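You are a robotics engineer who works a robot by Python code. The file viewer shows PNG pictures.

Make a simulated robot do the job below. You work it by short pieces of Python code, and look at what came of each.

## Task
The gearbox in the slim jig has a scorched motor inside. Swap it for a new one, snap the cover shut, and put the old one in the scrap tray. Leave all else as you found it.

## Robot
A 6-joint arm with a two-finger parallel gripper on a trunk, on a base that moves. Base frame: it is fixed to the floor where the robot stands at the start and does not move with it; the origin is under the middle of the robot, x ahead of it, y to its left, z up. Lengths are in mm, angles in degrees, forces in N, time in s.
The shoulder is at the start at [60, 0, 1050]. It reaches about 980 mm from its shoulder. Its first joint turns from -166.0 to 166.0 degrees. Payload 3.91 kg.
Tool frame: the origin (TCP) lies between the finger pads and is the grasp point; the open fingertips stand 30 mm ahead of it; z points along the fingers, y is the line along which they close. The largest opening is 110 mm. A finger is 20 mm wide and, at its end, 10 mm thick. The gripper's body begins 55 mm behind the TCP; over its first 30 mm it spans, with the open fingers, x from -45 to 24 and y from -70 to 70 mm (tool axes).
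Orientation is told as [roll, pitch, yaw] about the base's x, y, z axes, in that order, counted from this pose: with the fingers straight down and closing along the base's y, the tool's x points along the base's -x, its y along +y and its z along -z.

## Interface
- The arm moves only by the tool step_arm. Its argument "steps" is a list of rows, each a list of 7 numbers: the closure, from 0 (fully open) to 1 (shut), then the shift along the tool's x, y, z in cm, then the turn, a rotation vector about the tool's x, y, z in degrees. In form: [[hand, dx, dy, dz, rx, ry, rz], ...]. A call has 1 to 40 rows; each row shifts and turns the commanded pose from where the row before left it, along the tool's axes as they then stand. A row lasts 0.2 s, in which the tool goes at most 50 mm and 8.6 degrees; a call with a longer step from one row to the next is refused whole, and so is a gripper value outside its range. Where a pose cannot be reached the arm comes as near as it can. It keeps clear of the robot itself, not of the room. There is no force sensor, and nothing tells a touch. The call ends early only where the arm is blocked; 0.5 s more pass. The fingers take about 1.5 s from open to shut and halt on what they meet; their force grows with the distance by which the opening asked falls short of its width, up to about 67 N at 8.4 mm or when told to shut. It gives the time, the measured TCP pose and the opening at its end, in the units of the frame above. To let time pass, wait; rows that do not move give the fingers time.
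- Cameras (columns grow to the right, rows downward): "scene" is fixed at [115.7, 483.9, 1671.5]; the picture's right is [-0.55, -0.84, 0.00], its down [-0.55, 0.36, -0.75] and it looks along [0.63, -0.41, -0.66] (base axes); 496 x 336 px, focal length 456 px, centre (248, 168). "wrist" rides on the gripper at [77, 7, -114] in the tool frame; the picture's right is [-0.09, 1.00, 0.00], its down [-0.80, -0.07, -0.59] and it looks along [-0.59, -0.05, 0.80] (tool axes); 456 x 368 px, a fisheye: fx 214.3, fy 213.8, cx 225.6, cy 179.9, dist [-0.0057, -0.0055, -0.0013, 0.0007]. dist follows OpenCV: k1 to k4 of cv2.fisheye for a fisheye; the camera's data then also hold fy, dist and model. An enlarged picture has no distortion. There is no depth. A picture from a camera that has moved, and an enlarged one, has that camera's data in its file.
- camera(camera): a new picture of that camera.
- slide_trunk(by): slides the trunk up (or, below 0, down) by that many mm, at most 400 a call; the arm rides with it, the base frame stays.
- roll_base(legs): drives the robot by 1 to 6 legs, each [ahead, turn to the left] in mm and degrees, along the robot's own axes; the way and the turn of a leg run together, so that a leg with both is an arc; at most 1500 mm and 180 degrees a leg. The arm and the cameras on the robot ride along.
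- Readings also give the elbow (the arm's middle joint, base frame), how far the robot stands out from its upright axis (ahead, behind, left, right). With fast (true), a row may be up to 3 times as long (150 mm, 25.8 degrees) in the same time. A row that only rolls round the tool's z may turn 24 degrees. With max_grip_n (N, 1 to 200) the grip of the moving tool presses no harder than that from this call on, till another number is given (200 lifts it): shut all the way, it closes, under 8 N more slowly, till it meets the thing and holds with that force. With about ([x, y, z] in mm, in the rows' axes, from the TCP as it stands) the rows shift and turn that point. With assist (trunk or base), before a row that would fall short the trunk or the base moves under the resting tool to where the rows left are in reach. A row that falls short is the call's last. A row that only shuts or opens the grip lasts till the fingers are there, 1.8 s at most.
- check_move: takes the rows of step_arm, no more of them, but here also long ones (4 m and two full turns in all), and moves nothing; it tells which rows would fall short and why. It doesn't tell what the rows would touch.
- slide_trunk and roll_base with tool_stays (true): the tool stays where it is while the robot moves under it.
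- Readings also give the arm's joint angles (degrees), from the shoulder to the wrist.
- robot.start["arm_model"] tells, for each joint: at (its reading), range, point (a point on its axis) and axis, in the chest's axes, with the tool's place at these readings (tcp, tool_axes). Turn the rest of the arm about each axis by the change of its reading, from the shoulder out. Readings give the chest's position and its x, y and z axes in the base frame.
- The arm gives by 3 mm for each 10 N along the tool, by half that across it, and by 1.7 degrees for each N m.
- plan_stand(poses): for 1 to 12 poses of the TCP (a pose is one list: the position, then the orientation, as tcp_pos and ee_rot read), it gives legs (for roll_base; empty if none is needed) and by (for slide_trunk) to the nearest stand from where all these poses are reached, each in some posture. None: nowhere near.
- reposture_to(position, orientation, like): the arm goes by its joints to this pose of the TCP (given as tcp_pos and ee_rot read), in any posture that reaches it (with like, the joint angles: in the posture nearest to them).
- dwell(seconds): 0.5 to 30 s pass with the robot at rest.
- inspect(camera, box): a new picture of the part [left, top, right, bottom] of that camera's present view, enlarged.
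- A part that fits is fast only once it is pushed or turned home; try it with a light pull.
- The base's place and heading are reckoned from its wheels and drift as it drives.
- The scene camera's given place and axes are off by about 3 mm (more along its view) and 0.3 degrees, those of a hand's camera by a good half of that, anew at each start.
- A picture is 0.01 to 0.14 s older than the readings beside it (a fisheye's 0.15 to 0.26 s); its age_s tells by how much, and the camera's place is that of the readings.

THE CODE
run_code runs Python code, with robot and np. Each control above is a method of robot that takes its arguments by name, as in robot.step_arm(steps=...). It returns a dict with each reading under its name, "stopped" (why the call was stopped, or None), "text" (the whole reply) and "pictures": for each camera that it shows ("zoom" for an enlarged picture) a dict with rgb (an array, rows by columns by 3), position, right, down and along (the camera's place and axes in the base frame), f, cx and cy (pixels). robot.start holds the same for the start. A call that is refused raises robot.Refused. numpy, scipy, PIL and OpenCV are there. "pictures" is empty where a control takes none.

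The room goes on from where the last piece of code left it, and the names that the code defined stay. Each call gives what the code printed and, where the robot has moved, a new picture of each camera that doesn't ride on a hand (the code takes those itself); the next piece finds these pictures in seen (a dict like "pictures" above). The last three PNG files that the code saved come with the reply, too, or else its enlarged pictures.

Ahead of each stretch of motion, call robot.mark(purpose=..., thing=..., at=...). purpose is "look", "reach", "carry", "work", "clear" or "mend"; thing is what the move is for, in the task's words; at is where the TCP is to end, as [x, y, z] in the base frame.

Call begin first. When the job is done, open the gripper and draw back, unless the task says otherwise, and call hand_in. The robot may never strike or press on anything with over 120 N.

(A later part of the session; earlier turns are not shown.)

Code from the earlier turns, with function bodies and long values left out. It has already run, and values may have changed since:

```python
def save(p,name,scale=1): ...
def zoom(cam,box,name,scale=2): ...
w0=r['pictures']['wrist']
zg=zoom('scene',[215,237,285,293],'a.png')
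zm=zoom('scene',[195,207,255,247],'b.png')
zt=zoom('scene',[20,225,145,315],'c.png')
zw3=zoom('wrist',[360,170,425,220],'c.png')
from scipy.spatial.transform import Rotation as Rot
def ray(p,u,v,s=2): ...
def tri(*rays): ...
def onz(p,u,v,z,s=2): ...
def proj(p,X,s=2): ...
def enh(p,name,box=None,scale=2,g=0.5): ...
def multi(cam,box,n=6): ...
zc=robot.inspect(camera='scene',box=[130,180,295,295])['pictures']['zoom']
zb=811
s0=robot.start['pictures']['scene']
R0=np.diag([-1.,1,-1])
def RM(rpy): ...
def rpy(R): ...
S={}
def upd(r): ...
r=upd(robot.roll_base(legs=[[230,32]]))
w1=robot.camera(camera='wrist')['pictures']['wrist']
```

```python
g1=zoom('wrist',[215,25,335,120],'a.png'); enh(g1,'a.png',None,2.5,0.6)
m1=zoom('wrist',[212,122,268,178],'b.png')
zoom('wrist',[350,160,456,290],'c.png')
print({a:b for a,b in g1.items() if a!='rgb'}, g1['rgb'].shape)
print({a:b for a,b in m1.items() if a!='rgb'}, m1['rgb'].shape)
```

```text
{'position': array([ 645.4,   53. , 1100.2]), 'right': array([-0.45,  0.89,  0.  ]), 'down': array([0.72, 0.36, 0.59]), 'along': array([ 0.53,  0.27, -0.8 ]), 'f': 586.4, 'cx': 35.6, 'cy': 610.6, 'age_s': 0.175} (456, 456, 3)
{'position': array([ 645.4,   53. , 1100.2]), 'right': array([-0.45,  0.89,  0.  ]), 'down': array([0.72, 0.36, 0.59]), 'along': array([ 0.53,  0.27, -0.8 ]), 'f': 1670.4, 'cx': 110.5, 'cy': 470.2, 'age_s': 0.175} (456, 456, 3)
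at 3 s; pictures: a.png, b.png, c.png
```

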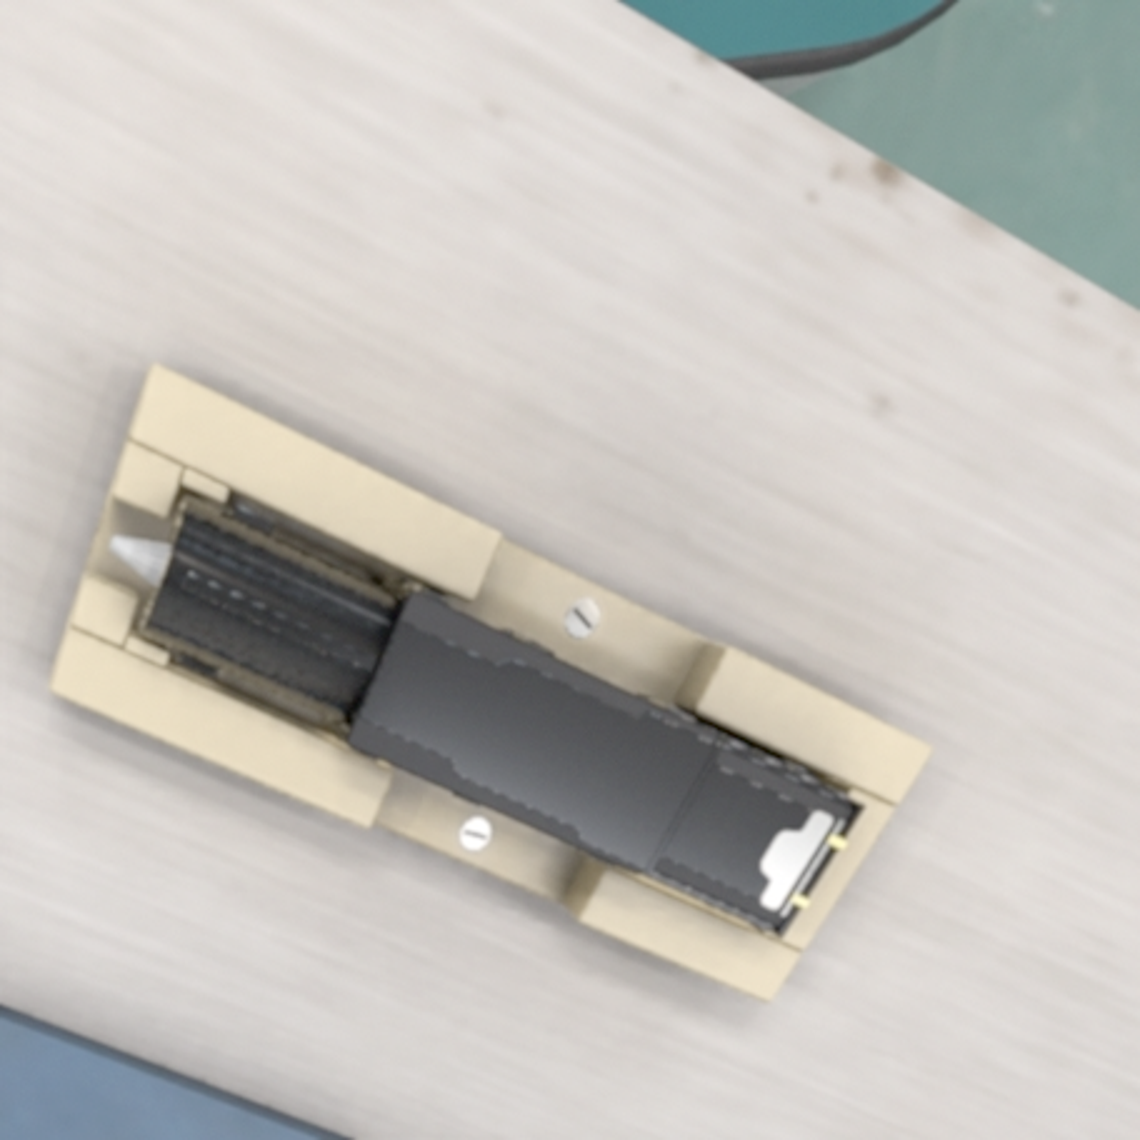

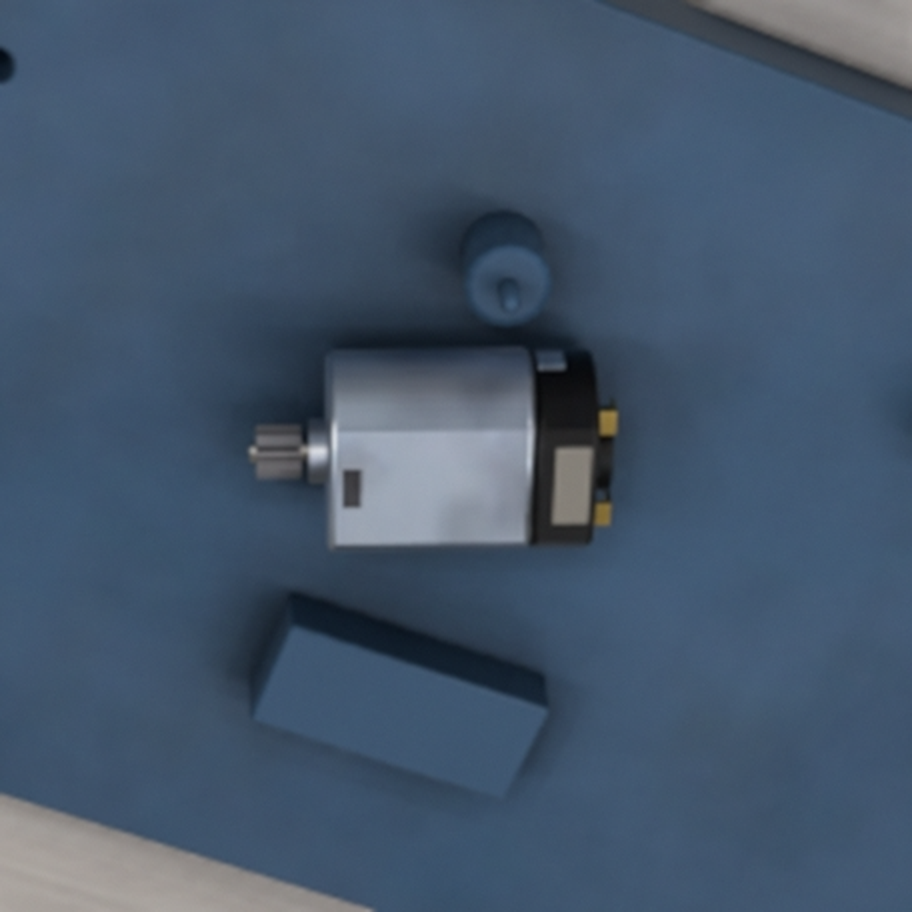

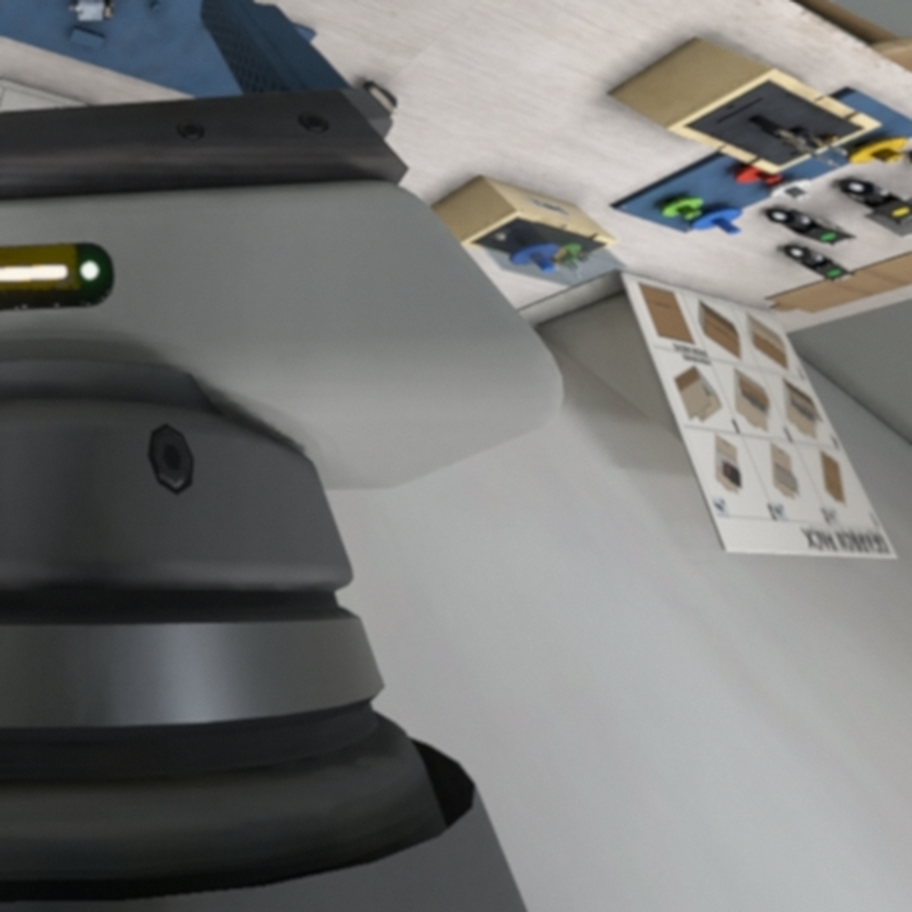

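```python
J1={'nr':(156,363),'nl':(932,748),'fl':(771,1000),'fr':(51,690),'gnr':(501,532),'gnl':(724,646),'gfr':(368,826),'gfl':(580,920)}
P1={k:onz(g1,*v,821,2.5) for k,v in J1.items()}
for k,v in P1.items(): print(k,v)
print('len',np.linalg.norm(P1['nr']-P1['nl']),np.linalg.norm(P1['fr']-P1['fl']),'wid',np.linalg.norm(P1['nr']-P1['fr']),np.linalg.norm(P1['nl']-P1['fl']))
for a,b in(('nr','nl'),('fr','fl')):
    d=P1[b]-P1[a]; print(np.degrees(np.arctan2(d[1],d[0])))
print('screws',onz(g1,582,618,810.5,2.5),onz(g1,476,833,810.5,2.5))
for n,uv in [('cNR',(414,591)),('cFR',(351,746)),('cNL',(720,742)),('cFL',(648,872))]: print(n,onz(g1,*uv,835.5,2.5))
print('scene corners')
for n,uv in [('nl',(250,572)),('nr',(837,177)),('fl',(104,413)),('fr',(686,38))]: print(n,onz(zg,*uv,822))
for n,uv,z in [('m top',(331,430),827),('m top',(331,546),827),('m top',(595,430),827),('m top',(592,545),827),('pin',(250,452),819),('peg',(509,286),820),('pegtip',(511,302),823)]: print(n,onz(m1,*uv,z))
```

```text
nr [632.06  58.25 821.  ]
nl [617.97 200.64 821.  ]
fl [662.72 205.49 821.  ]
fr [677.54  62.84 821.  ]
gnr [626.02 116.8  821.  ]
gnl [622.25 158.8  821.  ]
gfr [671.38 121.5  821.  ]
gfl [667.31 164.53 821.  ]
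len 143.08420781868688 143.41812519635695 wid 45.70959309998326 45.01363773401945
95.6516175099244
95.93039431142358
screws [628.98 138.6  810.5 ] [664.51 142.31 810.5 ]
cNR [639.1  106.08 835.5 ]
cFR [661.27 108.97 835.5 ]
cNL [634.1  161.78 835.5 ]
cFL [654.81 164.17 835.5 ]
scene corners
nl [618.69 202.16 822.  ]
nr [632.66  60.   822.  ]
fl [663.22 206.78 822.  ]
fr [677.04  64.72 822.  ]
m top [769.25 127.26 827.  ]
m top [779.97 132.92 827.  ]
m top [758.43 148.83 827.  ]
m top [768.94 154.7  827.  ]
pin [778.36 123.68 819.  ]
peg [752.18 136.82 820.  ]
pegtip [752.32 136.86 823.  ]
at 3 s; pictures: none, as the robot has not moved
```

```python
from scipy.spatial.transform import Slerp
C={'p':S['p'].copy(),'R':S['R'].copy(),'h':0.0}
def hw(w): return float(np.clip(1-w/110,0,1))
def Y(yaw): return RM([0,0,yaw])
def rows_from(poses):
    p,R=C['p'].copy(),C['R'].copy(); rows=[]
    for q,Q,h in poses:
        d=R.T@(q-p)/10; rv=Rot.from_matrix(R.T@Q).as_rotvec(degrees=True)
        rows.append([float(h),*map(float,d),*map(float,rv)]); p,R=np.array(q,float),Q
    return rows
def line(p0,R0_,h0,p1,R1,h1,step=35,astep=8,n=None):
    p0=np.array(p0,float);p1=np.array(p1,float)
    ang=np.degrees(Rot.from_matrix(R0_.T@R1).magnitude())
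    n=n or max(1,int(np.ceil(max(np.linalg.norm(p1-p0)/step,ang/astep))))
    sl=Slerp([0,1],Rot.from_matrix([R0_,R1]))
    return [(p0+(p1-p0)*t,sl(t).as_matrix(),h1) for t in np.arange(1,n+1)/n]
def run(poses,check=False,**kw):
    rows=rows_from(poses)
    if check: print(robot.check_move(steps=rows)['text']); return
    r=upd(robot.step_arm(steps=rows,**kw))
    C['p'],C['R'],C['h']=np.array(poses[-1][0],float),poses[-1][1],poses[-1][2]
    print('   cmd',C['p'],rpy(C['R']),'err',S['p']-C['p'])
    return r
def to(p,R=None,h=None,step=35,n=None,**kw):
    R=C['R'] if R is None else R; h=C['h'] if h is None else h
    return run(line(C['p'],C['R'],C['h'],p,R,h,step=step,n=n),**kw)
def wbox(X,half,cam='wrist'):
    w=robot.camera(camera=cam)['pictures'][cam]
    u,v=proj(w,X,1); return [int(u-half),int(v-half),int(u+half),int(v+half)]
tgt=[647.2,136.0,900]
robot.mark(purpose='reach',thing='gearbox cover',at=tgt)
r=to(tgt,Y(95.8),hw(44))
print(r['text'])
w2=robot.camera(camera='wrist')['pictures']['wrist']; save(w2,'a.png',2)
g2=zoom('wrist',wbox([647,140,830],62),'b.png'); enh(g2,'b.png',None,2.5,0.6)
```

```text
t 4.8 tcp [647.9, 135.5, 900.7] rot [0.4, 0.1, 95.6] w 44.3 stopped None
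   cmd [647.2 136.  900. ] [ 0.   0.  95.8] err [ 0.7 -0.5  0.7]
time: 4.8
tcp_pos: [647.9, 135.5, 900.7]
ee_rot: [0.4, 0.1, 95.6]
gripper_width: 44.3
joint angles: [22.4, 19.5, 0.0, 132.4, -0.3, 28.4, -86.0]
elbow: [443.9, 103.0, 1413.4]
joints allow a turn about the tool's z of: [260.0, -80.0]
trunk travel left (down, up): [-475.0, 135.0]
robot x, y, heading: [224.8, 39.9, 31.5]
stands out: [469.0, 260.0, 268.0, 263.0]
chest position: [225.4, 44.0, 1049.0]
chest axes: [[0.8509, 0.5253, 0.0], [-0.5253, 0.8509, 0.0001], [0.0001, 0.0, 1.0]]
at 5 s; pictures: scene, a.png, b.png
```

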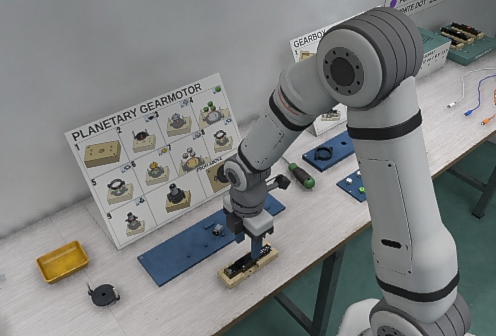

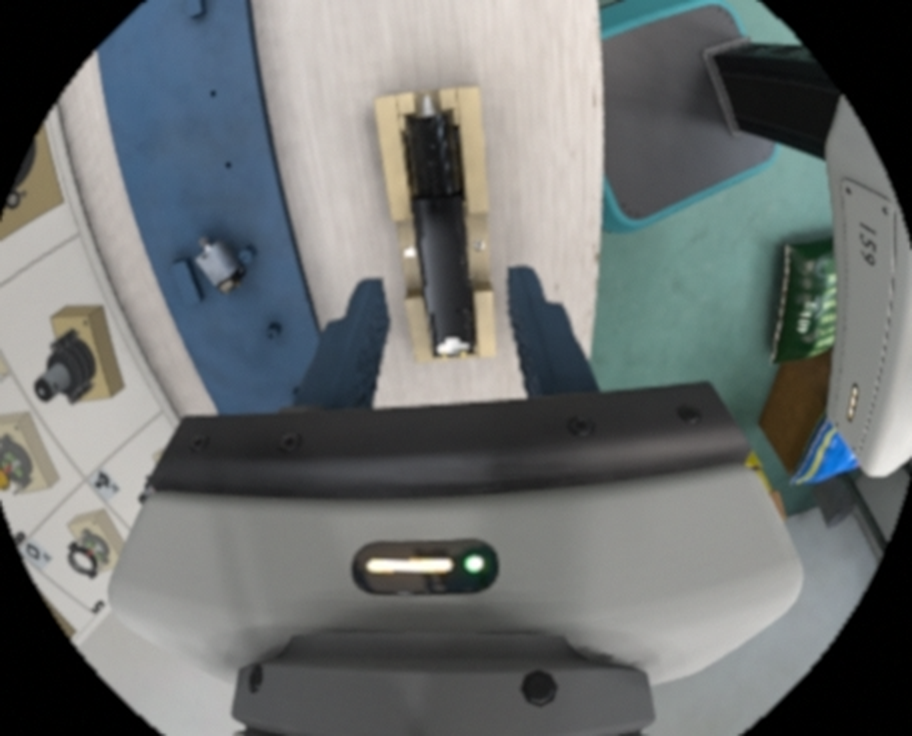

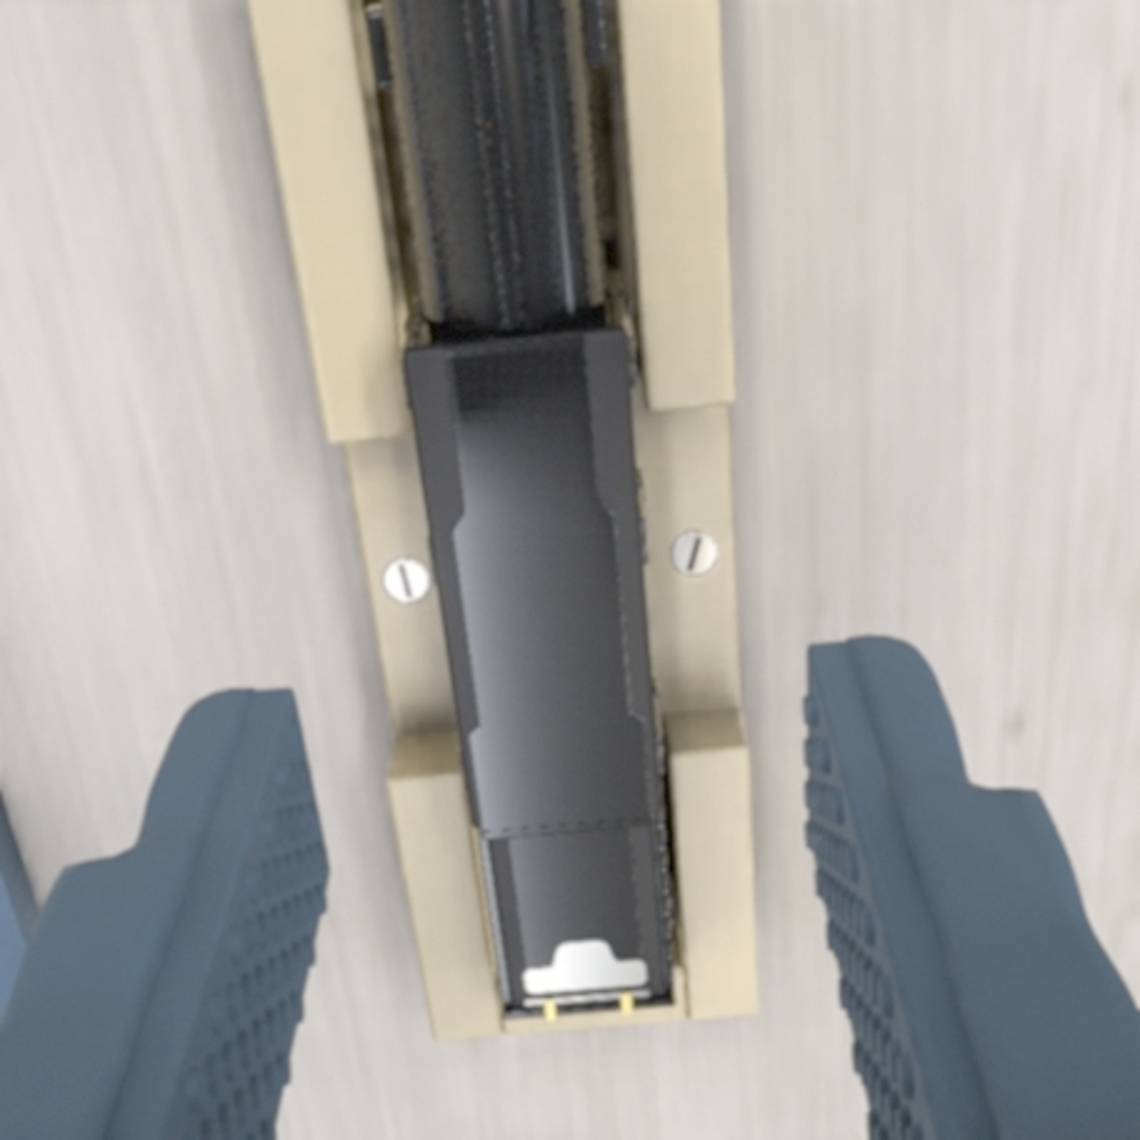

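```python
def T2B(x,p=None,R=None):
    p=S['p'] if p is None else p; R=S['R'] if R is None else R
    return p+R@np.array(x,float)
def B2T(X,p=None,R=None):
    p=S['p'] if p is None else p; R=S['R'] if R is None else R
    return R.T@(np.array(X,float)-p)
def ontool(pic,u,v,z,s=2,p=None,R=None):
    p=S['p'] if p is None else p; R=S['R'] if R is None else R
    o,d=ray(pic,u,v,s); o=R.T@(o-p); d=R.T@d
    return o+d*(z-o[2])/d[2]
print('cam in tool',B2T(g2['position']))
for uv in [(291,689),(329,872),(810,646),(808,830)]: print(uv,ontool(g2,*uv,30,2.5))
pairs={'screwN':((582,618),(694,553)),'screwF':((476,833),(406,580)),'gnr':((501,532),(735,401)),'gfr':((368,826),(331,442)),'gnl':((724,646),(748,745)),'gfl':((580,920),(388,779)),'nl':((932,748),(758,1012)),'fl':((771,1000),(435,1038)),'cNR':((414,591),(626,330)),'cFR':((351,746),(405,349)),'tab1':((838,842),(627,1002)),'tab2':((801,902),(550,1008))}
for k,(a,b) in pairs.items(): print(k,*tri(ray(g1,*a,2.5),ray(g2,*b,2.5)))
for n,uv,z in [('cNR',(626,330),836),('cFR',(405,349),836),('cNL',(664,818),836),('cFL',(482,834),836),('eN',(674,1003),833),('eF',(504,1014),833)]:
    X=onz(g2,*uv,z,2.5); print(n,X,B2T(X))
zs=zoom('scene',[215,215,298,290],'a.png')
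```

```text
cam in tool [  75.84    8.22 -115.61]
(291, 689) [  9.35 -24.4   30.  ]
(329, 872) [-10.28 -24.31  30.  ]
(810, 646) [ 9.45 22.99 30.  ]
(808, 830) [-9.6  22.65 30.  ]
screwN [629.73 142.14 799.62] [1.4, 1.4]
screwF [665.43 139.49 818.1 ] [1.5, 1.5]
gnr [626.2  121.06 804.77] [1.42, 1.42]
gfr [670.58 116.11 840.53] [1.17, 1.17]
gnl [623.22 160.17 818.28] [1.24, 1.24]
gfl [668.41 162.82 824.35] [1.41, 1.41]
nl [618.76 203.06 816.93] [1.22, 1.22]
fl [664.17 204.6  822.18] [1.53, 1.53]
cNR [640.04 109.37 820.24] [1.32, 1.32]
cFR [662.35 107.27 840.02] [1.54, 1.54]
tab1 [637.94 192.8  829.31] [1.31, 1.31]
tab2 [648.19 193.67 829.72] [1.3, 1.3]
cNR [641.87 105.58 836.  ] [29.08  8.47 64.81]
cFR [664.06 107.59 836.  ] [ 29.24 -13.81  64.66]
cNL [635.87 161.18 836.  ] [-26.85   9.02  64.72]
cFL [657.6  163.53 836.  ] [-27.06 -12.84  64.56]
eN [633.28 190.38 833.  ] [-56.16   8.73  67.66]
eF [655.49 192.31 833.  ] [-55.91 -13.57  67.51]
at 5 s; pictures: a.png
```

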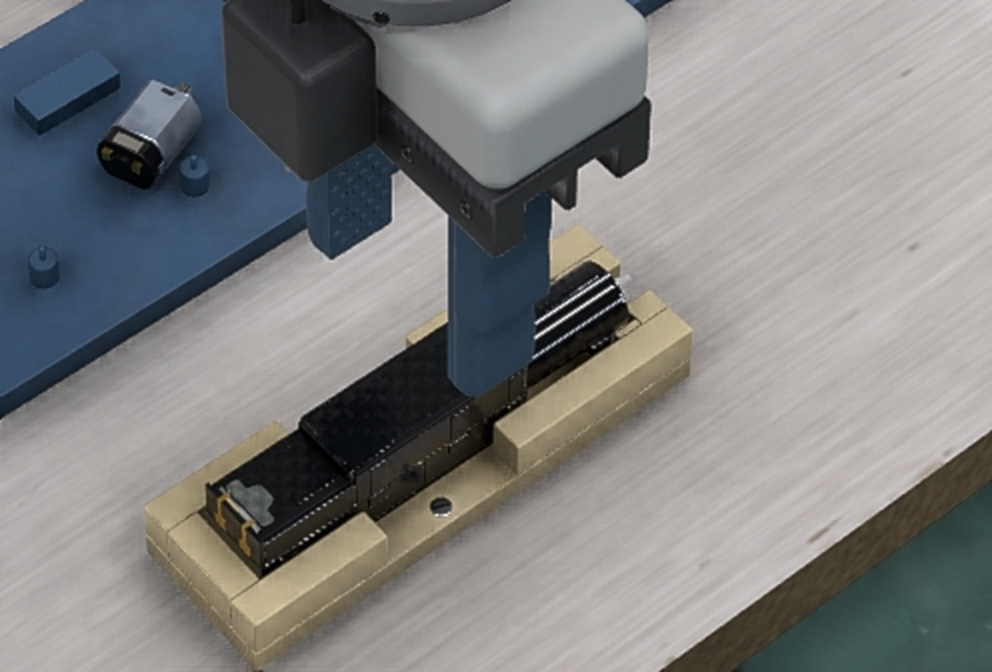

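```python
def Rc(p): 
    M=np.column_stack([p['right'],p['down'],p['along']]); U,_,Vt=np.linalg.svd(M); return U@Vt
Rn=R0.T@Rc(w0); Pn=np.array([77.0,6.76,-114.3])
def toolpose(p):
    R=Rc(p)@Rn.T; return np.array(p['position'])-R@Pn, R
for p in (w0,w1,w2):
    a,b=toolpose(p); print(a,rpy(b))
print(w2['position'],w2['right'].tolist(),w2['along'].tolist())
fl=zoom('wrist',[165,130,205,170],'a.png'); enh(fl,'a.png',None,2,0.6)
fr=zoom('wrist',[243,123,283,163],'b.png'); enh(fr,'b.png',None,2,0.6)
enh(zs,'c.png',[280,140,600,420],6,0.7)
```

```text
[ 439.5  -221.66  987.8 ] [0. 0. 0.]
[714.22  87.91 985.81] [ 0.14  0.05 31.71]
[646.84 136.29 901.86] [ 0.2   0.23 95.54]
[ 647.9   59.5 1016.5] [-1.0, -0.0091, 0.0031] [-0.0079, 0.5918, -0.806]
at 5 s; pictures: a.png, b.png, c.png
```

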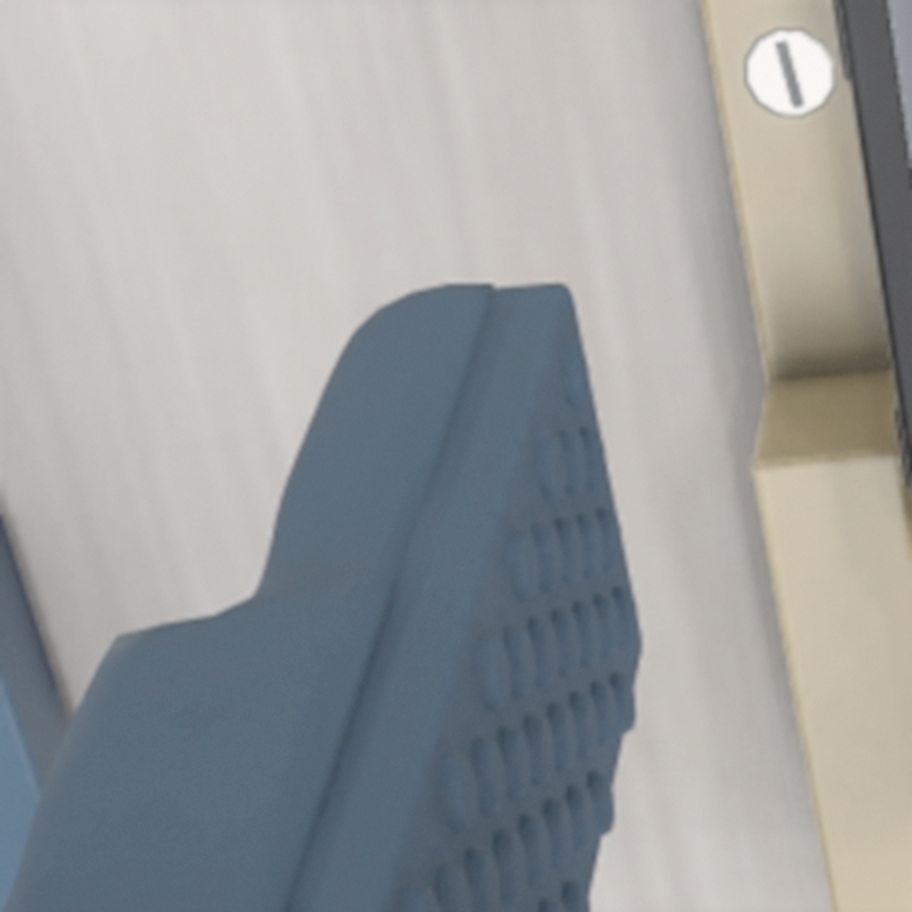

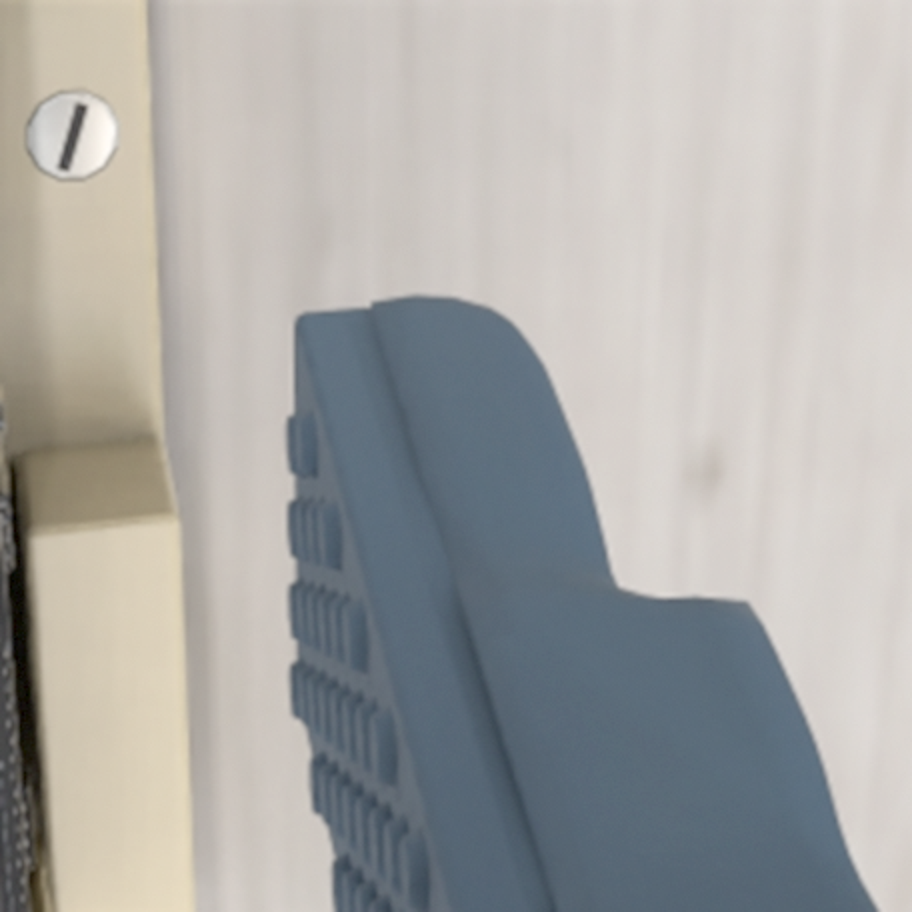

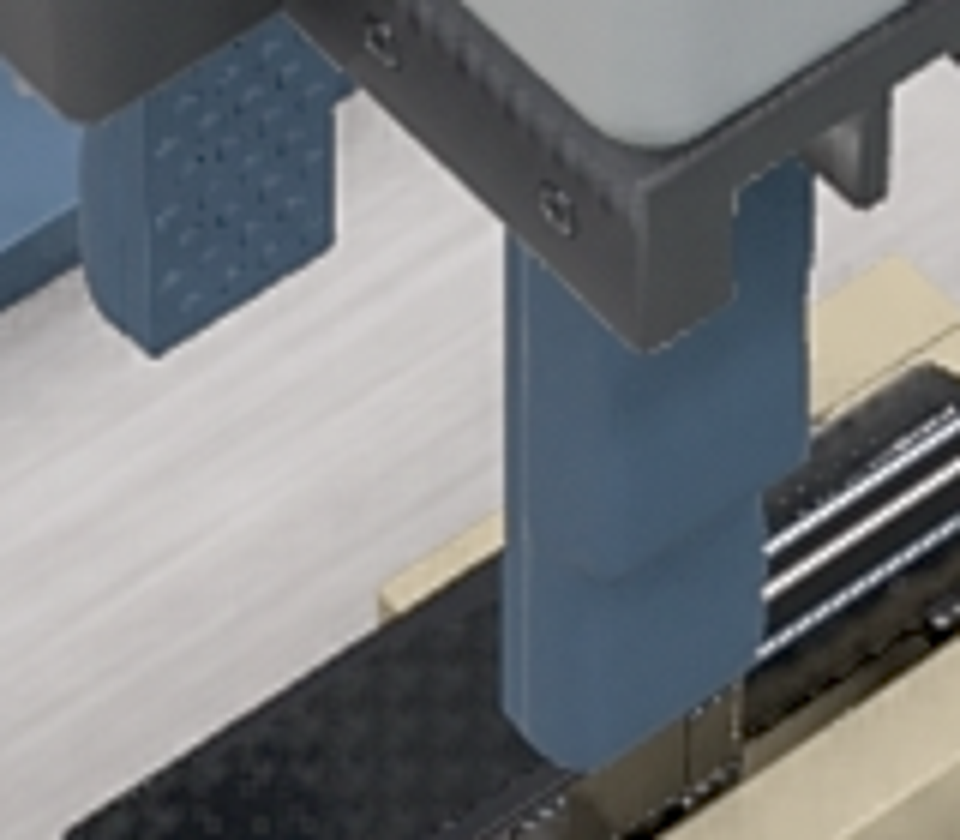

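```python
from scipy.optimize import least_squares
OBS=[]  # (pic, kind, name, u, v, scale)
def add(pic,kind,d,s):
    for k,uv in d.items(): OBS.append((pic,kind,k,uv[0],uv[1],s))
add(g1,'w',{k:v[0] for k,v in pairs.items()},2.5); add(g1,'w',{'nr':J1['nr'],'fr':J1['fr']},2.5)
add(g2,'w',{k:v[1] for k,v in pairs.items()},2.5)
add(zg,'s',{'screwN':(500,414),'nl':(250,572),'nr':(837,177),'fl':(104,413),'fr':(686,38),'gnr':(603,335),'gnl':(429,457),'gfl':(280,301),'gfr':(453,187),'cFR':(541,148),'cNR':(614,220)},2)
FO=[(fl,'w',(1,-1),568,286,2,44.3,w2),(fl,'w',(-1,-1),640,645,2,44.3,w2),(fr,'w',(1,1),297,315,2,44.3,w2),
    (zs,'s',(-1,-1),331.7,259,2,44.3,w2),(zs,'s',(1,-1),391.7,221,2,44.3,w2),(zs,'s',(-1,1),447.7,376.7,2,44.3,w2)]
def fix(p,kind,x):
    q=dict(p); e=x[0:6] if kind=='w' else x[6:12]
    R=Rc(p); R2=R@Rot.from_rotvec(np.radians(e[3:])).as_matrix()
    if kind=='w':
        Rt=R@Rn.T; q['position']=np.array(p['position'])+Rt@e[:3]
    else: q['position']=np.array(p['position'])+e[:3]
    q['right'],q['down'],q['along']=R2.T; return q
def bundle(verbose=True):
    names=sorted({o[2] for o in OBS})
    X0=[]
    for n in names:
        rs=[ray(o[0],o[3],o[4],o[5]) for o in OBS if o[2]==n]
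        o,d=rs[0]; X0.append(o+d*(825-o[2])/d[2])
    x0=np.r_[np.zeros(12),9.7,1.0,np.ravel(X0)]
    lev=[n for n in ('nr','nl','fl','fr','gnr','gnl','gfr','gfl') if n in names]
    def res(x,show=False):
        P={n:x[14+3*i:17+3*i] for i,n in enumerate(names)}; out=[]
        for pic,kind,n,u,v,s in OBS:
            o,d=ray(fix(pic,kind,x),u,v,s); e=np.cross(P[n]-o,d); out+=list(e/(0.2 if kind=='w' else 0.4))
            if show and np.linalg.norm(e)>0.4: print('  res',kind,n,np.linalg.norm(e).round(2))
        for pic,kind,(sx,sy),u,v,s,w,wp in FO:
            tp,tR=toolpose(wp); X=tp+tR@np.array([sx*x[12],sy*(w/2+x[13]),30])
            o,d=ray(fix(pic,kind,x),u,v,s); e=np.cross(X-o,d); out+=list(e/(0.15 if kind=='w' else 0.4))
            if show: print('  fing',kind,sx,sy,np.linalg.norm(e).round(2))
        zm_=np.mean([P[n][2] for n in lev]); out+=[(P[n][2]-zm_)/0.1 for n in lev]
        for a,b in (('screwN','screwF'),('cNR','cFR'),('tab1','tab2')): out.append((P[a][2]-P[b][2])/0.1)
        out+=list(x[0:3]/1.7)+list(x[3:6]/0.2)+list(x[6:9]/5)+list(x[9:12]/0.4)+[(x[12]-9.8)/0.3,(x[13]-1)/0.5]
        out+=[(P[n][2]-825)/30 for n in names]
        return np.array(out)
    s=least_squares(res,x0); x=s.x
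    cov=np.linalg.inv(s.jac.T@s.jac); sd=np.sqrt(np.diag(cov))
    P={n:x[14+3*i:17+3*i] for i,n in enumerate(names)}
    if verbose:
        res(x,True); print('cost',s.cost,'wrist',x[:6],sd[:6],'\nscene',x[6:12],'fing',x[12:14])
        for i,n in enumerate(names): print(n,P[n],sd[14+3*i:17+3*i])
    return x,P
XC,PP=bundle()
```

```text
res w cFR 0.53
  res w cFR 0.46
  res s nr 0.44
  res s gnl 0.68
  res s gfl 0.46
  fing w 1 -1 0.16
  fing w -1 -1 0.03
  fing w 1 1 0.14
  fing s -1 -1 0.11
  fing s 1 -1 0.18
  fing s -1 1 0.14
cost 22.19030499131459 wrist [-2.53  1.6   2.5   0.04 -0.1  -0.11] [0.47 0.35 0.38 0.11 0.13 0.08] 
scene [ 0.1  -3.35 -1.99 -0.05 -0.2  -0.07] fing [9.61 0.81]
cFR [662.63 110.37 833.27] [0.16 0.19 0.54]
cNR [640.49 107.94 833.27] [0.16 0.19 0.54]
fl [664.14 206.64 819.6 ] [0.28 0.36 0.44]
fr [678.78  64.77 819.59] [0.23 0.23 0.44]
gfl [668.56 165.9  819.6 ] [0.22 0.27 0.44]
gfr [672.68 123.42 819.6 ] [0.18 0.2  0.44]
gnl [623.57 160.55 819.57] [0.2  0.26 0.44]
gnr [627.69 118.62 819.61] [0.16 0.2  0.44]
nl [619.41 201.79 819.6 ] [0.26 0.35 0.43]
nr [633.63  60.17 819.62] [0.24 0.21 0.44]
screwF [666.03 144.14 808.31] [0.2  0.3  0.66]
screwN [630.51 140.39 808.31] [0.18 0.26 0.65]
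tab1 [638.   193.43 829.01] [0.26 0.84 1.38]
tab2 [648.14 194.57 829.01] [0.25 0.85 1.38]
at 5 s; pictures: none, as the robot has not moved
```

```python
def setjig():
    global JO,JA,JU,JV
    JO=np.mean([PP[k] for k in('nr','nl','fl','fr')],0)
    d=PP['nl']-PP['nr']+PP['fl']-PP['fr']; JA=np.degrees(np.arctan2(d[1],d[0]))
    JU=np.array([np.cos(np.radians(JA)),np.sin(np.radians(JA)),0]); JV=np.array([-JU[1],JU[0],0])
setjig(); print(JO,JA,JU,JV)
def J(u,v,z): return np.array([JO[0],JO[1],z])+u*JU+v*JV
def toJ(X): d=np.array(X)-JO; return np.array([d@JU,d@JV,X[2]])
def W(p): return fix(p,'w',XC)
def SC(p): return fix(p,'s',XC)
def onv(p,u,v,vv,s=2):
    o,d=ray(p,u,v,s); t=(vv-(o-JO)@JV)/(d@JV); return toJ(o+t*d)
def onu(p,u,v,uu,s=2):
    o,d=ray(p,u,v,s); t=(uu-(o-JO)@JU)/(d@JU); return toJ(o+t*d)
for k in PP: print(k,toJ(PP[k]))
for n,uv in [('seam',(520,330)),('seam',(560,299)),('seam',(430,385)),('seam',(477.5,357.5)),('bottom',(480,392.5)),('top',(520,276)),('top',(385,367)),('motor top',(262,460)),('motor seam',(262,498)),('motor seam',(380,420))]:
    print(n,onv(SC(zg),*uv,11.2))
tp,tR=toolpose(w2); print('tool now',toJ(tp),rpy(tR),'cmd',toJ(C['p']))
for n,uv,z in [('cNR',(626,330),833.5),('cFR',(405,349),833.5),('cNL',(664,818),833.5),('cFL',(482,834),833.5),('eN',(674,1003),830),('eF',(504,1014),830)]:
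    print(n,toJ(onz(W(g2),*uv,z,2.5)))
for n,uv in [('nose',(182,510)),('nose',(145,635))]: print(n,toJ(onz(W(g1),*uv,822,2.5)))
```

```text
[648.99 133.34 819.6 ] 95.81345250399437 [-0.1   0.99  0.  ] [-0.99 -0.1   0.  ]
cFR [-24.23 -11.25 833.27]
cNR [-24.41  11.03 833.27]
fl [ 71.39 -22.49 819.6 ]
fr [-71.24 -22.69 819.59]
gfl [ 30.41 -22.76 819.6 ]
gfr [-12.27 -22.57 819.6 ]
gnl [ 29.64  22.54 819.57]
gnr [-12.49  22.68 819.61]
nl [ 71.09  22.49 819.6 ]
nr [-71.24  22.69 819.62]
screwF [  9.02 -18.04 808.31]
screwN [  8.88  17.68 808.31]
tab1 [ 60.9    4.85 829.01]
tab2 [ 61.    -5.35 829.01]
seam [ -1.25  11.2  818.96]
seam [-11.05  11.2  820.31]
seam [ 20.52  11.2  820.53]
seam [  9.09  11.2  819.23]
bottom [  8.49  11.2  807.72]
top [ -1.15  11.2  835.68]
top [ 31.02  11.2  835.17]
motor top [ 59.63  11.2  831.7 ]
motor seam [ 60.01  11.2  820.24]
motor seam [ 32.43  11.2  820.02]
tool now [  3.15   1.84 901.86] [ 0.2   0.23 95.54] cmd [  2.83   1.51 900.  ]
cNR [-24.55  11.09 833.5 ]
cFR [-24.77 -11.2  833.5 ]
cNL [ 31.33  11.45 833.5 ]
cFL [ 31.51 -10.4  833.5 ]
eN [ 60.97  11.08 830.  ]
eF [ 60.68 -11.27 830.  ]
nose [-60.67   7.62 822.  ]
nose [-59.75  -9.78 822.  ]
at 5 s; pictures: none, as the robot has not moved
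```

```python
OFF={'p':np.zeros(3),'R':np.eye(3)}
def look(name=None):
    w=robot.camera(camera='wrist')['pictures']['wrist']
    tp,tR=toolpose(w); S['tp'],S['tR']=tp,tR
    print('   true J',toJ(tp),'rpy',rpy(tR),'off',tp-C['p'])
    if name: save(w,name,2)
    return w
def setoff():
    OFF['p']=S['tp']-C['p']; OFF['R']=S['tR']@C['R'].T
def cmd(p,R): return np.array(p,float)-OFF['p'], OFF['R'].T@R
def tot(p,R,h=None,**kw):
    q,Q=cmd(p,R); return to(q,Q,h,**kw)
def wz(X,half,name,g=0.6,scale=2.5):
    p=robot.inspect(camera='wrist',box=wbox(X,half))['pictures']['zoom']; enh(p,name,None,scale,g); return p
def sz(X,name,half=41,g=0.7,scale=2.5):
    u,v=proj(s0,X,1)
    p=robot.inspect(camera='scene',box=[int(u-half),int(v-half*0.68),int(u+half),int(v+half*0.68)])['pictures']['zoom']; enh(p,name,None,scale,g); return p
look(); setoff()
RG=Y(JA); pg=J(1,0,853.5)
robot.mark(purpose='reach',thing='gearbox cover',at=pg.tolist())
tot(pg,RG,hw(34),step=14)
w3=look()
g3=wz(J(5,0,828),70,'a.png'); s3=sz(J(0,0,825),'b.png')
```

```text
true J [  3.15   1.84 901.86] rpy [ 0.2   0.23 95.54] off [-0.36  0.29  1.86]
t 6.0 tcp [648.8, 133.1, 852.4] rot [0.0, -0.2, 96.2] w 34.5 stopped None
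   cmd [649.25 134.05 851.64] [-0.2  -0.23 96.07] err [-0.45 -0.95  0.76]
   true J [ -0.12  -0.08 853.24] rpy [ 0.1  -0.19 96.12] off [-0.17 -0.81  1.61]
at 6 s; pictures: scene, a.png, b.png
```

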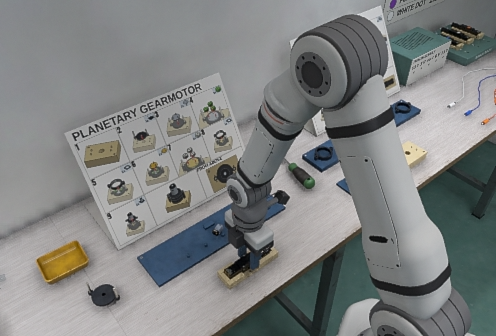

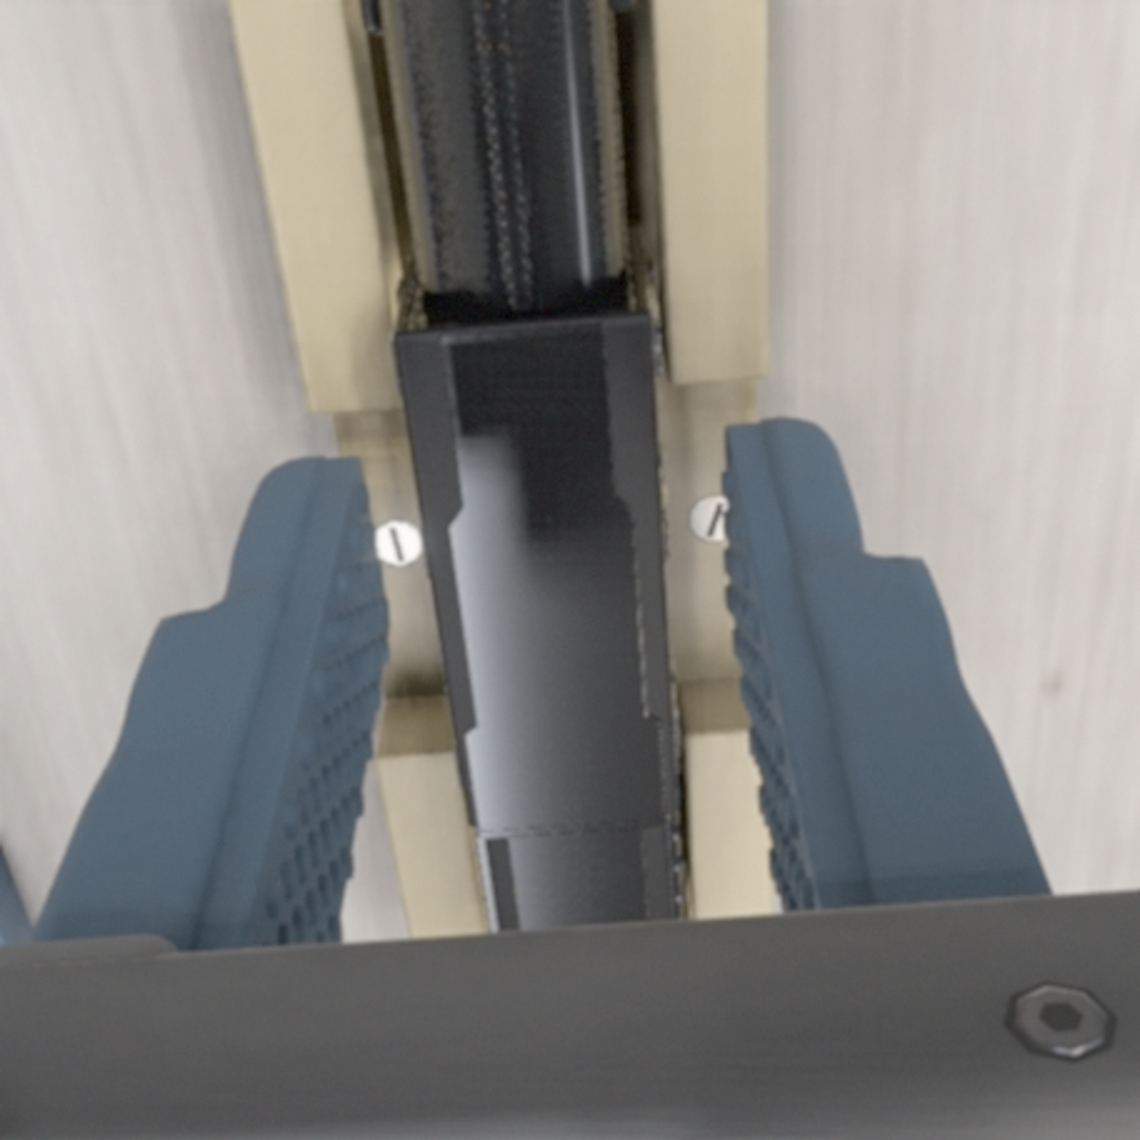

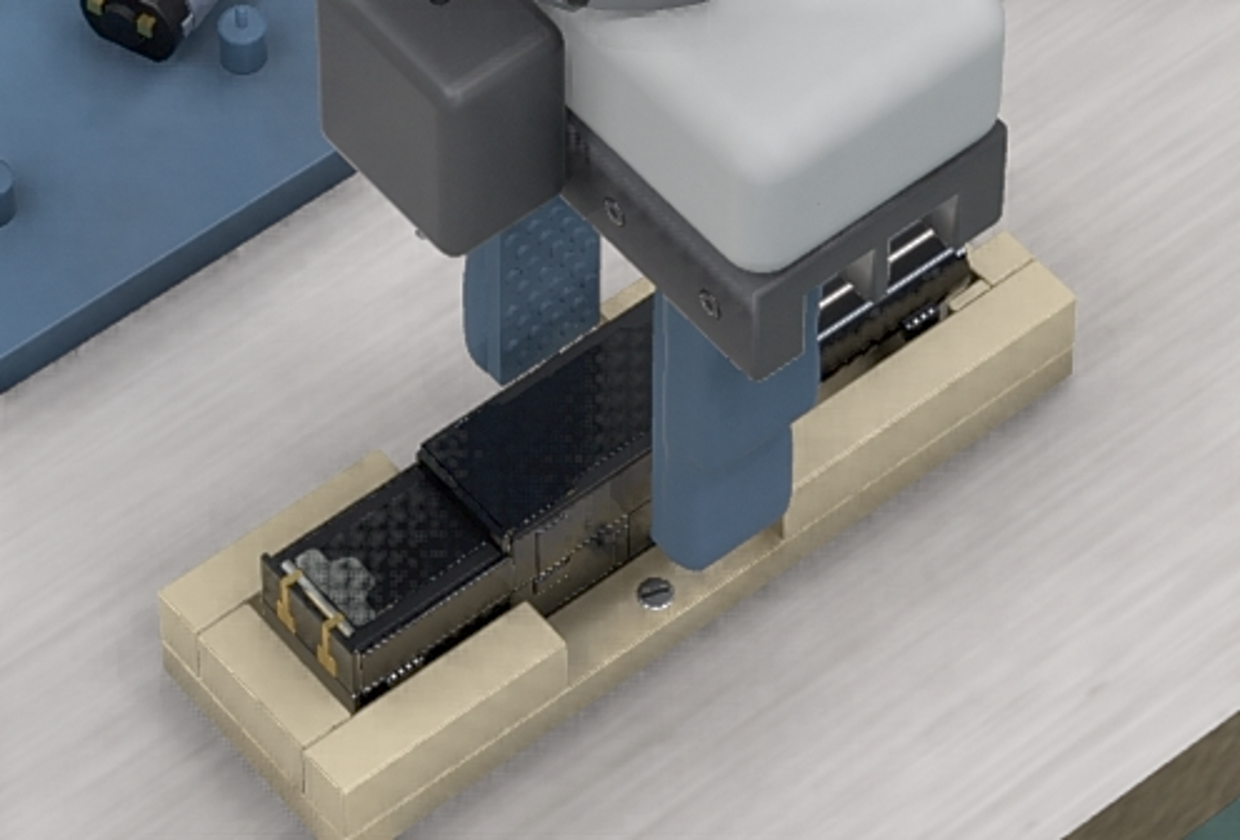

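```python
d3={'gfr':(309,411),'gnr':(769,375),'screwF':(397,543),'cNR':(651,314),'cFR':(397,334)}
for k,uv in d3.items(): print(k,toJ(onz(W(g3),*uv,PP[k][2],2.5)),toJ(PP[k]))
robot.mark(purpose='reach',thing='gearbox cover',at=pg.tolist())
run([(C['p'],C['R'],1.0)],max_grip_n=40)
w4=look()
g4=wz(J(5,0,828),70,'a.png'); s4=sz(J(0,0,825),'b.png')
g4w=wz(J(-25,0,828),90,'c.png')
```

```text
gfr [-13.02 -22.95 819.6 ] [-12.27 -22.57 819.6 ]
gnr [-13.07  22.43 819.61] [-12.49  22.68 819.61]
screwF [  8.29 -18.3  808.31] [  9.02 -18.04 808.31]
cNR [-25.27  10.93 833.27] [-24.41  11.03 833.27]
cFR [-25.29 -11.16 833.27] [-24.23 -11.25 833.27]
t 6.9 tcp [648.7, 132.8, 852.3] rot [0.1, -0.2, 96.2] w 22.2 stopped None
   cmd [649.25 134.05 851.64] [-0.2  -0.23 96.07] err [-0.55 -1.25  0.66]
   true J [ -0.37   0.15 853.2 ] rpy [ 0.16 -0.16 96.11] off [-0.37 -1.08  1.56]
at 7 s; pictures: scene, a.png, b.png, c.png
```

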